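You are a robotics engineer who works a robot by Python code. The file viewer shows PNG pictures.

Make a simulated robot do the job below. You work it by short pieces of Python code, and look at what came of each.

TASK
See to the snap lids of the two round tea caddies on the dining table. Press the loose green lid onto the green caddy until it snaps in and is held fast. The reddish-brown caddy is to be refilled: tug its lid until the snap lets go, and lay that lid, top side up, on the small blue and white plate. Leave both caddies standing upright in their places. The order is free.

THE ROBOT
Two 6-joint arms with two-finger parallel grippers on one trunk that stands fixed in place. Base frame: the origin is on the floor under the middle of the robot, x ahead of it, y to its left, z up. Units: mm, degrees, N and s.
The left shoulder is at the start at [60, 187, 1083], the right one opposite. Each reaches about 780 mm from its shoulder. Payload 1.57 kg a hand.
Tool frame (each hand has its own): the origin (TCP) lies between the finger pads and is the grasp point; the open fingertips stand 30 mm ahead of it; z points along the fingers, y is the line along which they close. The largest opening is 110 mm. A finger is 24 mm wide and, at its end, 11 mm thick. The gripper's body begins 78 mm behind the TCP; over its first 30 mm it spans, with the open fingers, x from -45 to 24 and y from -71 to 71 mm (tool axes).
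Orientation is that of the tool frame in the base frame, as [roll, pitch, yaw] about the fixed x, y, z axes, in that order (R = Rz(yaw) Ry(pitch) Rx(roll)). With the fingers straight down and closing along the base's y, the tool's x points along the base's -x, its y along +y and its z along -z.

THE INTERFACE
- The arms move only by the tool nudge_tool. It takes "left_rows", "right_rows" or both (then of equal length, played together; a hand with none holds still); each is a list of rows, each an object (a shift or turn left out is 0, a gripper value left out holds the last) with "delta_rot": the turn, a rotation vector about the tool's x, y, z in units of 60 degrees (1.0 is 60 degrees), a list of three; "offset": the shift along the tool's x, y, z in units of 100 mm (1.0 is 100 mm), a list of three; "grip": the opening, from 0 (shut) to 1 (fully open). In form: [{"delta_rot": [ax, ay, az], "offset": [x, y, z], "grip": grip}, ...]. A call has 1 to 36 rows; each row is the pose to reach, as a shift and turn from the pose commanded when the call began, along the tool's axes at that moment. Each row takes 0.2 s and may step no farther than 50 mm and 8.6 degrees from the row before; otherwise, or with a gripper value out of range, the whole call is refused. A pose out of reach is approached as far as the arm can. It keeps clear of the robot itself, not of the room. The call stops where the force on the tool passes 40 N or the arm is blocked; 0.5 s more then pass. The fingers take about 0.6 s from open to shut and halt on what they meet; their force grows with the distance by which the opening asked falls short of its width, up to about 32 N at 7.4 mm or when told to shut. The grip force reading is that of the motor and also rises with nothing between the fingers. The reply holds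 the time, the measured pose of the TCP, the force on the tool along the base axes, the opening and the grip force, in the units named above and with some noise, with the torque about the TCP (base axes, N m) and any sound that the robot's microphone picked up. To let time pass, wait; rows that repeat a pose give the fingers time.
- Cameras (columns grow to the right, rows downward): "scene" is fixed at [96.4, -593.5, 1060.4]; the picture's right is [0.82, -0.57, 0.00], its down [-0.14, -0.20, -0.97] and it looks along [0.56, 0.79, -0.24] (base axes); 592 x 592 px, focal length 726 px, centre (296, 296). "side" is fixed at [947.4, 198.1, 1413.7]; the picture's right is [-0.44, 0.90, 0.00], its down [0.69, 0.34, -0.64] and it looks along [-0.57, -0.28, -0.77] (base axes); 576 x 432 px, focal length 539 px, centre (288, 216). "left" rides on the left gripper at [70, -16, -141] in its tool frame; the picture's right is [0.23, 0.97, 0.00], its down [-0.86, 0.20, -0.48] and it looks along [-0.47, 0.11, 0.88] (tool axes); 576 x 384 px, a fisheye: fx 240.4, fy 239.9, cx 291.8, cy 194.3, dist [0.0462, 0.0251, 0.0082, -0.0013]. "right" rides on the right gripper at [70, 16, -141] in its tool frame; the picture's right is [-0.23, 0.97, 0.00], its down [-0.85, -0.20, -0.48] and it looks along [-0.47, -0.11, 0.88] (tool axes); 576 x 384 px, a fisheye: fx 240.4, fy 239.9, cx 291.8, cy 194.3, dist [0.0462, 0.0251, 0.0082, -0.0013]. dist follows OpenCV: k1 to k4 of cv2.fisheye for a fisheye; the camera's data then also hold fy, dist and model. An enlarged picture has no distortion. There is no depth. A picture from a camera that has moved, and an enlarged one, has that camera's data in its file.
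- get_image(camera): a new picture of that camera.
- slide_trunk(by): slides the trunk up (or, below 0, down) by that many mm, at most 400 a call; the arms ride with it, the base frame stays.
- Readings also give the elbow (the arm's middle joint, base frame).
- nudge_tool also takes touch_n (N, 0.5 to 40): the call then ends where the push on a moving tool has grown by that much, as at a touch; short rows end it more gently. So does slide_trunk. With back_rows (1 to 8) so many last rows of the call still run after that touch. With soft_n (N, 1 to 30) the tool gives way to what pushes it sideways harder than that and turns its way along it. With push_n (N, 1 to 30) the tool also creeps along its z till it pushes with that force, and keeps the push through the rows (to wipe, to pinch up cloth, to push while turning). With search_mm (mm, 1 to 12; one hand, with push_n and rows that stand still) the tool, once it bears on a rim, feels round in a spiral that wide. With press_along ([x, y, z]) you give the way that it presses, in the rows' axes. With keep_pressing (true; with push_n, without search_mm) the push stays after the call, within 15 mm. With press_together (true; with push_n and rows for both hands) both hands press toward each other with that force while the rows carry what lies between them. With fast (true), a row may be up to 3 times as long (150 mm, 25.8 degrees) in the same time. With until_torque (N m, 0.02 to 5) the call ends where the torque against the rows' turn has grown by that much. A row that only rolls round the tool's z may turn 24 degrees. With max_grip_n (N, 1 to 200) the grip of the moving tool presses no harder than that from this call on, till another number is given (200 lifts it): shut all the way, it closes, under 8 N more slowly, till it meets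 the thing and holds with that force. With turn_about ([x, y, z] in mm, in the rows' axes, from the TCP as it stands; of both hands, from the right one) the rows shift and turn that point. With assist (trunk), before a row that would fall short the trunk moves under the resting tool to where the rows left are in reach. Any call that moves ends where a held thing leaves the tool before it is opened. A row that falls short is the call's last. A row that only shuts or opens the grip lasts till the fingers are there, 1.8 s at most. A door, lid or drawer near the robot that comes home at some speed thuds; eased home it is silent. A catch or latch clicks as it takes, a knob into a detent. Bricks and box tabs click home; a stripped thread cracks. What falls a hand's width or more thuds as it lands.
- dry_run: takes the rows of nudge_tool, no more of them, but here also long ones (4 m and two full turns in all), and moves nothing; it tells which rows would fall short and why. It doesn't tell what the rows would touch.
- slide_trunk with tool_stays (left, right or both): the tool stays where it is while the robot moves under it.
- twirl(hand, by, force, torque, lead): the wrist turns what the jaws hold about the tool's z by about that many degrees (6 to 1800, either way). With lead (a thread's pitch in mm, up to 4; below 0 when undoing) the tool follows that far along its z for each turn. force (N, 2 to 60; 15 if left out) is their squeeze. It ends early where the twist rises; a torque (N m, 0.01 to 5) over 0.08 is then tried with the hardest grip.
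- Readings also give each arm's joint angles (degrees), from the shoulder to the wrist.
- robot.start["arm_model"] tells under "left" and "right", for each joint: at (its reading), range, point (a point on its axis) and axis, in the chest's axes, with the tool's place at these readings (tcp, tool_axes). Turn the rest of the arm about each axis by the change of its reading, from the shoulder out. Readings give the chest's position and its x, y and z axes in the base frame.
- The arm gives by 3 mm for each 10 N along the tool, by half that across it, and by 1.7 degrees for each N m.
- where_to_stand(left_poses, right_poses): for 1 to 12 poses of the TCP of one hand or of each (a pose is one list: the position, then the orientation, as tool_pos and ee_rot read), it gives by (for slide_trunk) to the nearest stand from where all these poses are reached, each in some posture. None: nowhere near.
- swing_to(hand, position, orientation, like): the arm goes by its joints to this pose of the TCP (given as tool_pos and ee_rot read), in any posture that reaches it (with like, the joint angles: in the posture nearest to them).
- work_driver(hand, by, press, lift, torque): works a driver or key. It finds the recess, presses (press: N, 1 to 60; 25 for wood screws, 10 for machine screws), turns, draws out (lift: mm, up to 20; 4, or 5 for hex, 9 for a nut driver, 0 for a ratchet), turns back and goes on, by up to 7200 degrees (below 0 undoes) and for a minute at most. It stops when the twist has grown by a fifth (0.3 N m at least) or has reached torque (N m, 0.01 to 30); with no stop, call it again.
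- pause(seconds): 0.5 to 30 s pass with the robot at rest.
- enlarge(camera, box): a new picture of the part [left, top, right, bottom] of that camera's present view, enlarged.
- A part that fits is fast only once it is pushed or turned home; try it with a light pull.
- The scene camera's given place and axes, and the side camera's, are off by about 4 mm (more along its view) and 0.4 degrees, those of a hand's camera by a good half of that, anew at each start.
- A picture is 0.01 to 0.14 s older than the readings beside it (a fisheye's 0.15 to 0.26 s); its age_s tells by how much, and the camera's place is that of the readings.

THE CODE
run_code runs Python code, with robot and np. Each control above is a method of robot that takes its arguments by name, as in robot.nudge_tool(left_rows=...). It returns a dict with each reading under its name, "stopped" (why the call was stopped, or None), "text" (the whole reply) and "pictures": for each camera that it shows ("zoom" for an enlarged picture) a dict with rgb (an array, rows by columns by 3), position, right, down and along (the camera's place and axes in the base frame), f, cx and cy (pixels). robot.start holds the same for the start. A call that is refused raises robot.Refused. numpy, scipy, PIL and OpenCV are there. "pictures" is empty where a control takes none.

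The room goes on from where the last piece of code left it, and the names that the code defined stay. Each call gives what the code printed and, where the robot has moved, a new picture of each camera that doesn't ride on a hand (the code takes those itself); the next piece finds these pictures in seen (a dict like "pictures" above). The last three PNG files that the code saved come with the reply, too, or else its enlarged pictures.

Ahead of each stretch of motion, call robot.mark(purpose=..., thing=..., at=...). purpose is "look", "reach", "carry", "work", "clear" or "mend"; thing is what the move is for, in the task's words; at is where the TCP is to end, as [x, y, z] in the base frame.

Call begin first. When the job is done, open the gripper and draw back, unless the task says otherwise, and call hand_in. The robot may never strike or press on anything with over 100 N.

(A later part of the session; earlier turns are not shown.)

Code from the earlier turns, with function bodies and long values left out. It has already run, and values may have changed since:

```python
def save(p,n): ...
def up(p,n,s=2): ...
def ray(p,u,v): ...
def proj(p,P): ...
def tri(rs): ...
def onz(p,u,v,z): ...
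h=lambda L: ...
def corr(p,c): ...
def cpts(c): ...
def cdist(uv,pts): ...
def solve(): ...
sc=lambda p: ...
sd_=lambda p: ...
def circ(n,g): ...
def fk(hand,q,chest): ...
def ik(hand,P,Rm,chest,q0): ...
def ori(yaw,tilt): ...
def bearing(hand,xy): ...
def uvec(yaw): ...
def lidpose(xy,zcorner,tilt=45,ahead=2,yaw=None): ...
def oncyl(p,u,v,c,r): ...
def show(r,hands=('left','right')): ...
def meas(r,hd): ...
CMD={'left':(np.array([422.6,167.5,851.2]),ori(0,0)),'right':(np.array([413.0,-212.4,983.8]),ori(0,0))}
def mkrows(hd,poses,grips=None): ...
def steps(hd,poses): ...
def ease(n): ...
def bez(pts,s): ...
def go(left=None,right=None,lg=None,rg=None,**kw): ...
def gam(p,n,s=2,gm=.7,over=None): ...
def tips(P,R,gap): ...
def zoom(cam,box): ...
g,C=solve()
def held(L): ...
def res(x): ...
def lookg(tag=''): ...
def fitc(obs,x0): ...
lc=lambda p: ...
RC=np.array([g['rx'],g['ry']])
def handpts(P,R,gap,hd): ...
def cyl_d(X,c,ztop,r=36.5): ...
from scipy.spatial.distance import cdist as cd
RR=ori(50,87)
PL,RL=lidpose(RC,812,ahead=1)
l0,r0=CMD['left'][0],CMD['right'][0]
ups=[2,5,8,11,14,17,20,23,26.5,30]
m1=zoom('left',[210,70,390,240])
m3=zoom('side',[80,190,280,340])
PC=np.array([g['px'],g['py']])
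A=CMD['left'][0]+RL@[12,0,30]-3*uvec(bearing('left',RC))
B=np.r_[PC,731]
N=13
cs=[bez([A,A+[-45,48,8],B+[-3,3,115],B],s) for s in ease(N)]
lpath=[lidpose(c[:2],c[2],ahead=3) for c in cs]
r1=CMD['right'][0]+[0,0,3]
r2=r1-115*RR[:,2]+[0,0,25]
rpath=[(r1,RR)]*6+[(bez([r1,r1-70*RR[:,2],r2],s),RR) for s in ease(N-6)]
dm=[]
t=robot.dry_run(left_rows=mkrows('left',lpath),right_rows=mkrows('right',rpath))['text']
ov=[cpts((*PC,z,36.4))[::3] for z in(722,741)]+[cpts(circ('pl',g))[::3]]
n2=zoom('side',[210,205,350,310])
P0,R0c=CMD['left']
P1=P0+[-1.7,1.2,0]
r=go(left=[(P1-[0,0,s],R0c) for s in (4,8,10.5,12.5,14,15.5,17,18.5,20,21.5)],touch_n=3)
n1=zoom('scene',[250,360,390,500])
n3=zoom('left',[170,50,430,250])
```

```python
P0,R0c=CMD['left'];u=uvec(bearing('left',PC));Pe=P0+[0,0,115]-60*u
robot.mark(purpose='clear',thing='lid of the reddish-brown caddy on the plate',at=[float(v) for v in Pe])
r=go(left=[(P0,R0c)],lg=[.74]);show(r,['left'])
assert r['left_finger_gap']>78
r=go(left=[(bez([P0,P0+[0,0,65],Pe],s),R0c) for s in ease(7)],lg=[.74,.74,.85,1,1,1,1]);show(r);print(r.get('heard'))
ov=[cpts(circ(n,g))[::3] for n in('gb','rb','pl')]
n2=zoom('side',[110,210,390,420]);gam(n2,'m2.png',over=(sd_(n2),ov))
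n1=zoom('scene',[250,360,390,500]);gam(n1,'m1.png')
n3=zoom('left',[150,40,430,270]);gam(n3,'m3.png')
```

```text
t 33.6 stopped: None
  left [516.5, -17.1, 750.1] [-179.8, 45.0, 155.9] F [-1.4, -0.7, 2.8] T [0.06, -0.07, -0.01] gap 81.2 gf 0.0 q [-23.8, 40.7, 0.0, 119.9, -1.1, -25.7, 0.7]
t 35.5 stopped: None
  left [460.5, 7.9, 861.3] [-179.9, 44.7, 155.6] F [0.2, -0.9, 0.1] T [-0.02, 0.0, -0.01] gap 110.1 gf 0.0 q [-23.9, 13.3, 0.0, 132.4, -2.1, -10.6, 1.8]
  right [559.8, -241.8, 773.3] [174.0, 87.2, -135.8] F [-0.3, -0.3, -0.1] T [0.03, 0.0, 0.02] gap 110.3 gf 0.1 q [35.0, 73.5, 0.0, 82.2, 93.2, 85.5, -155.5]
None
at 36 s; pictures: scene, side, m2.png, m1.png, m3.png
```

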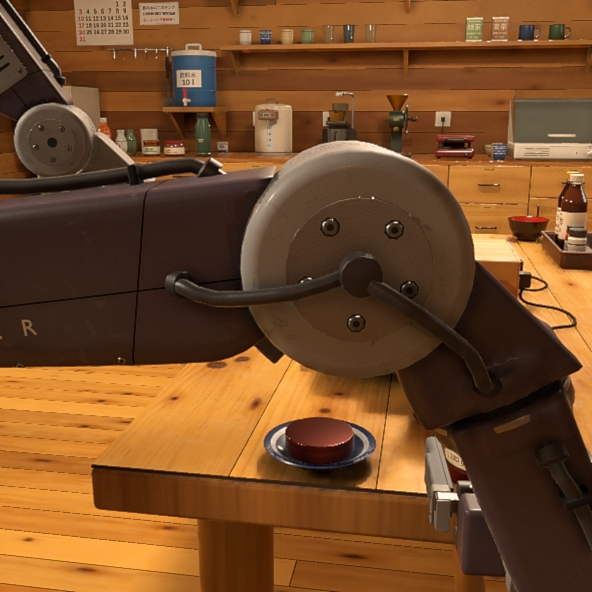

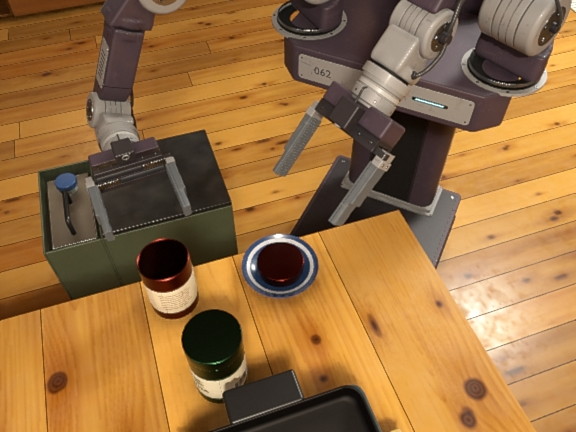

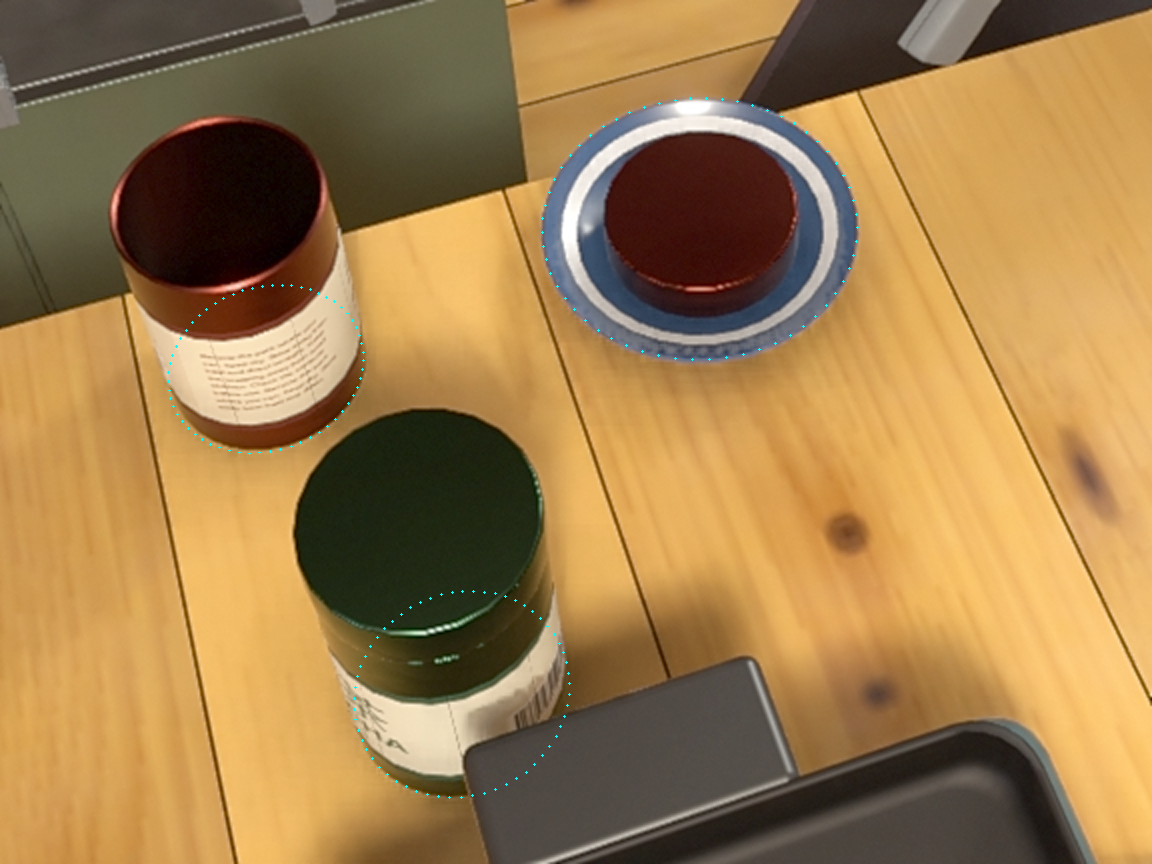

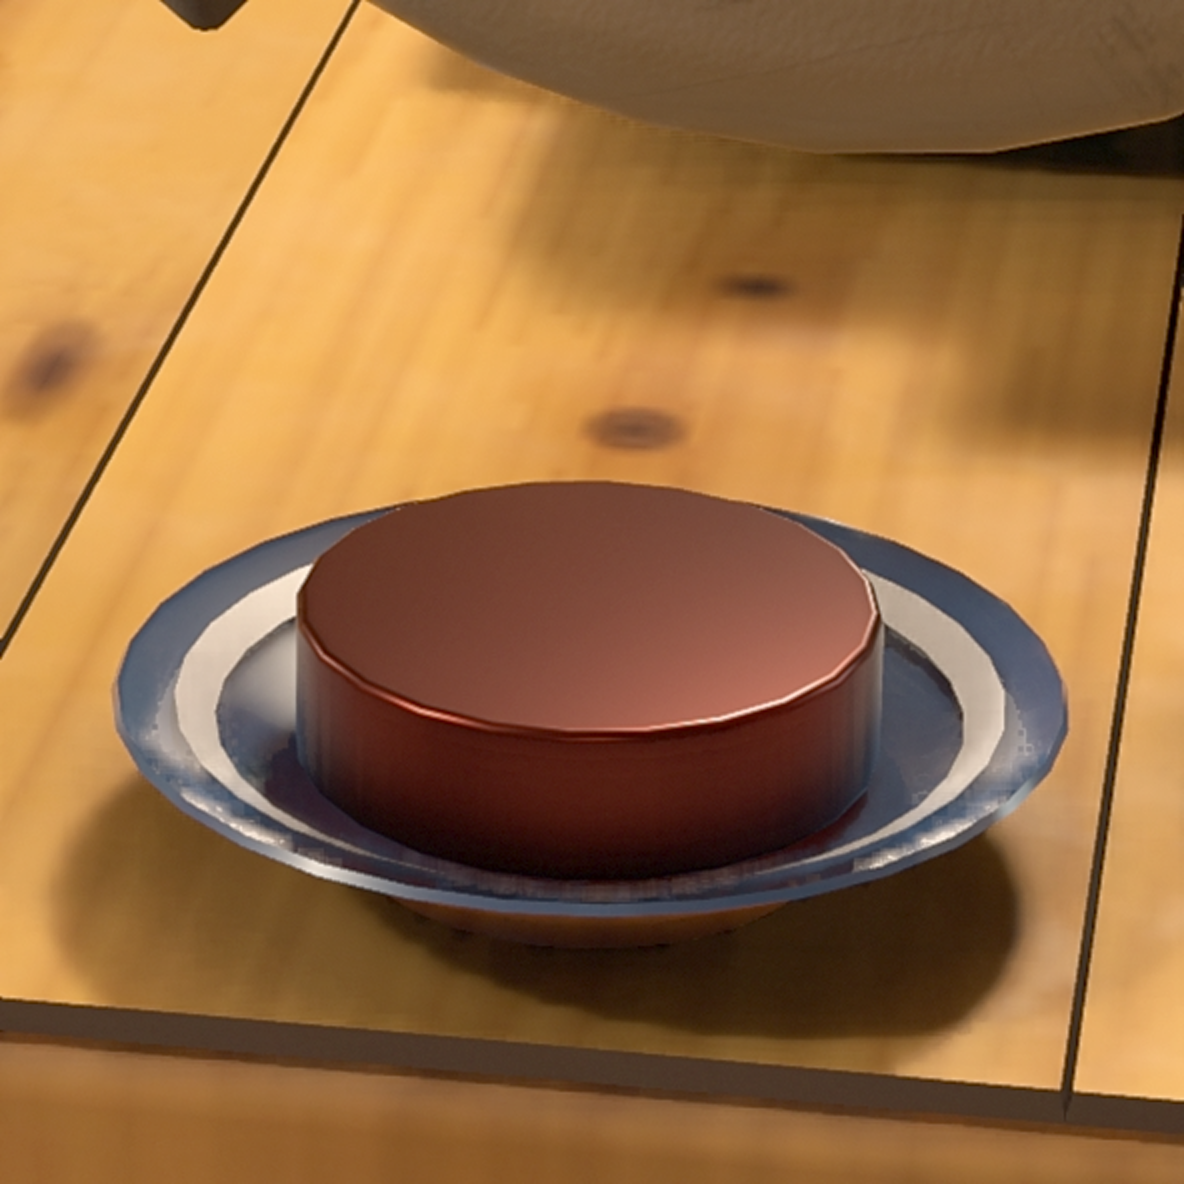

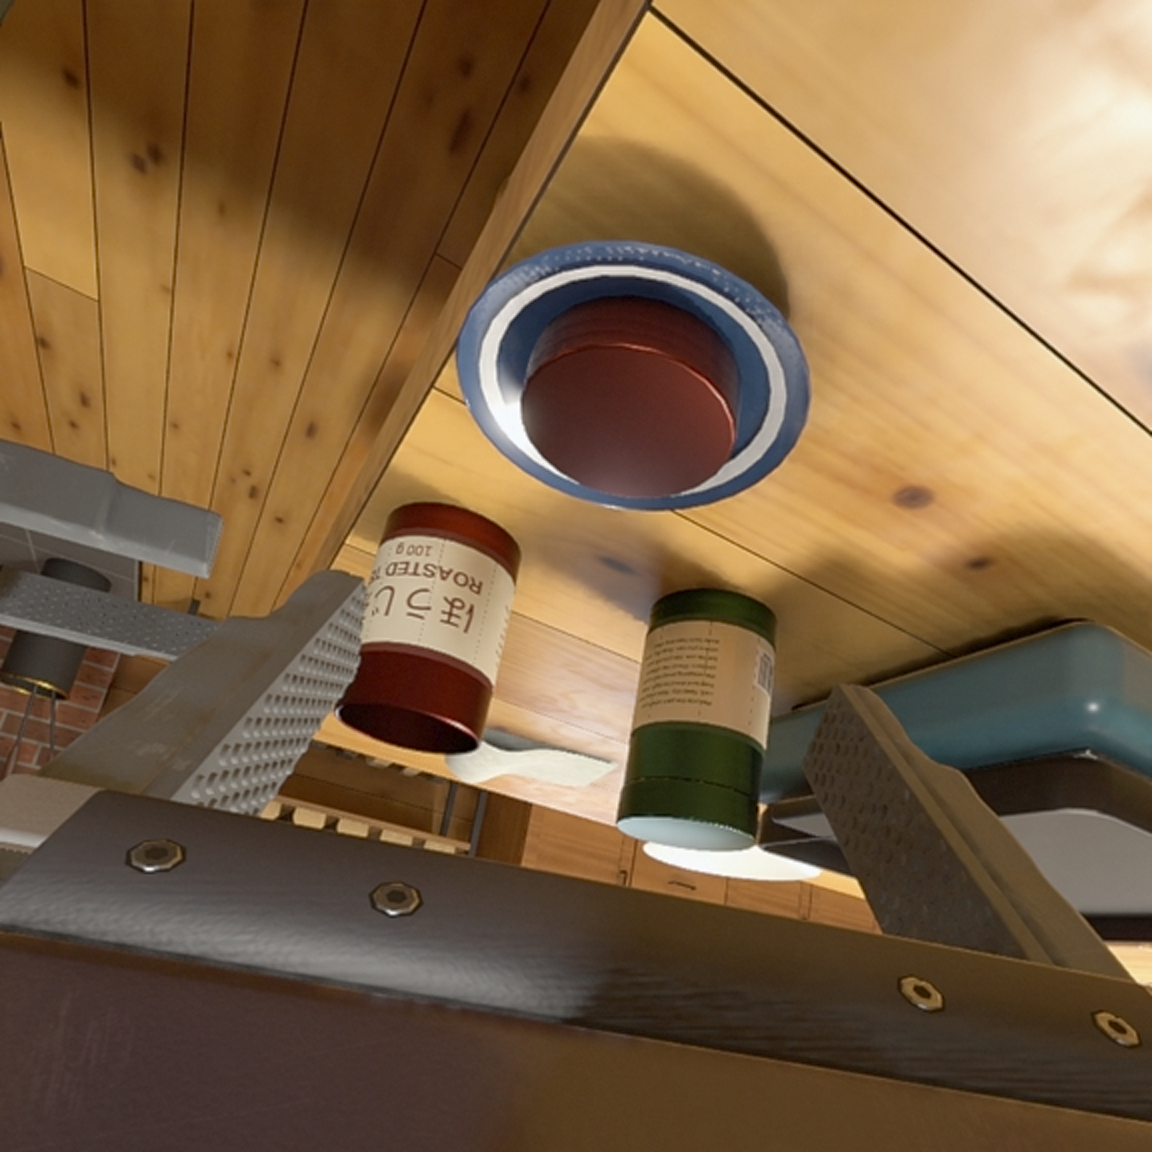

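Request:
hand_in()

```text
Handed in.
```

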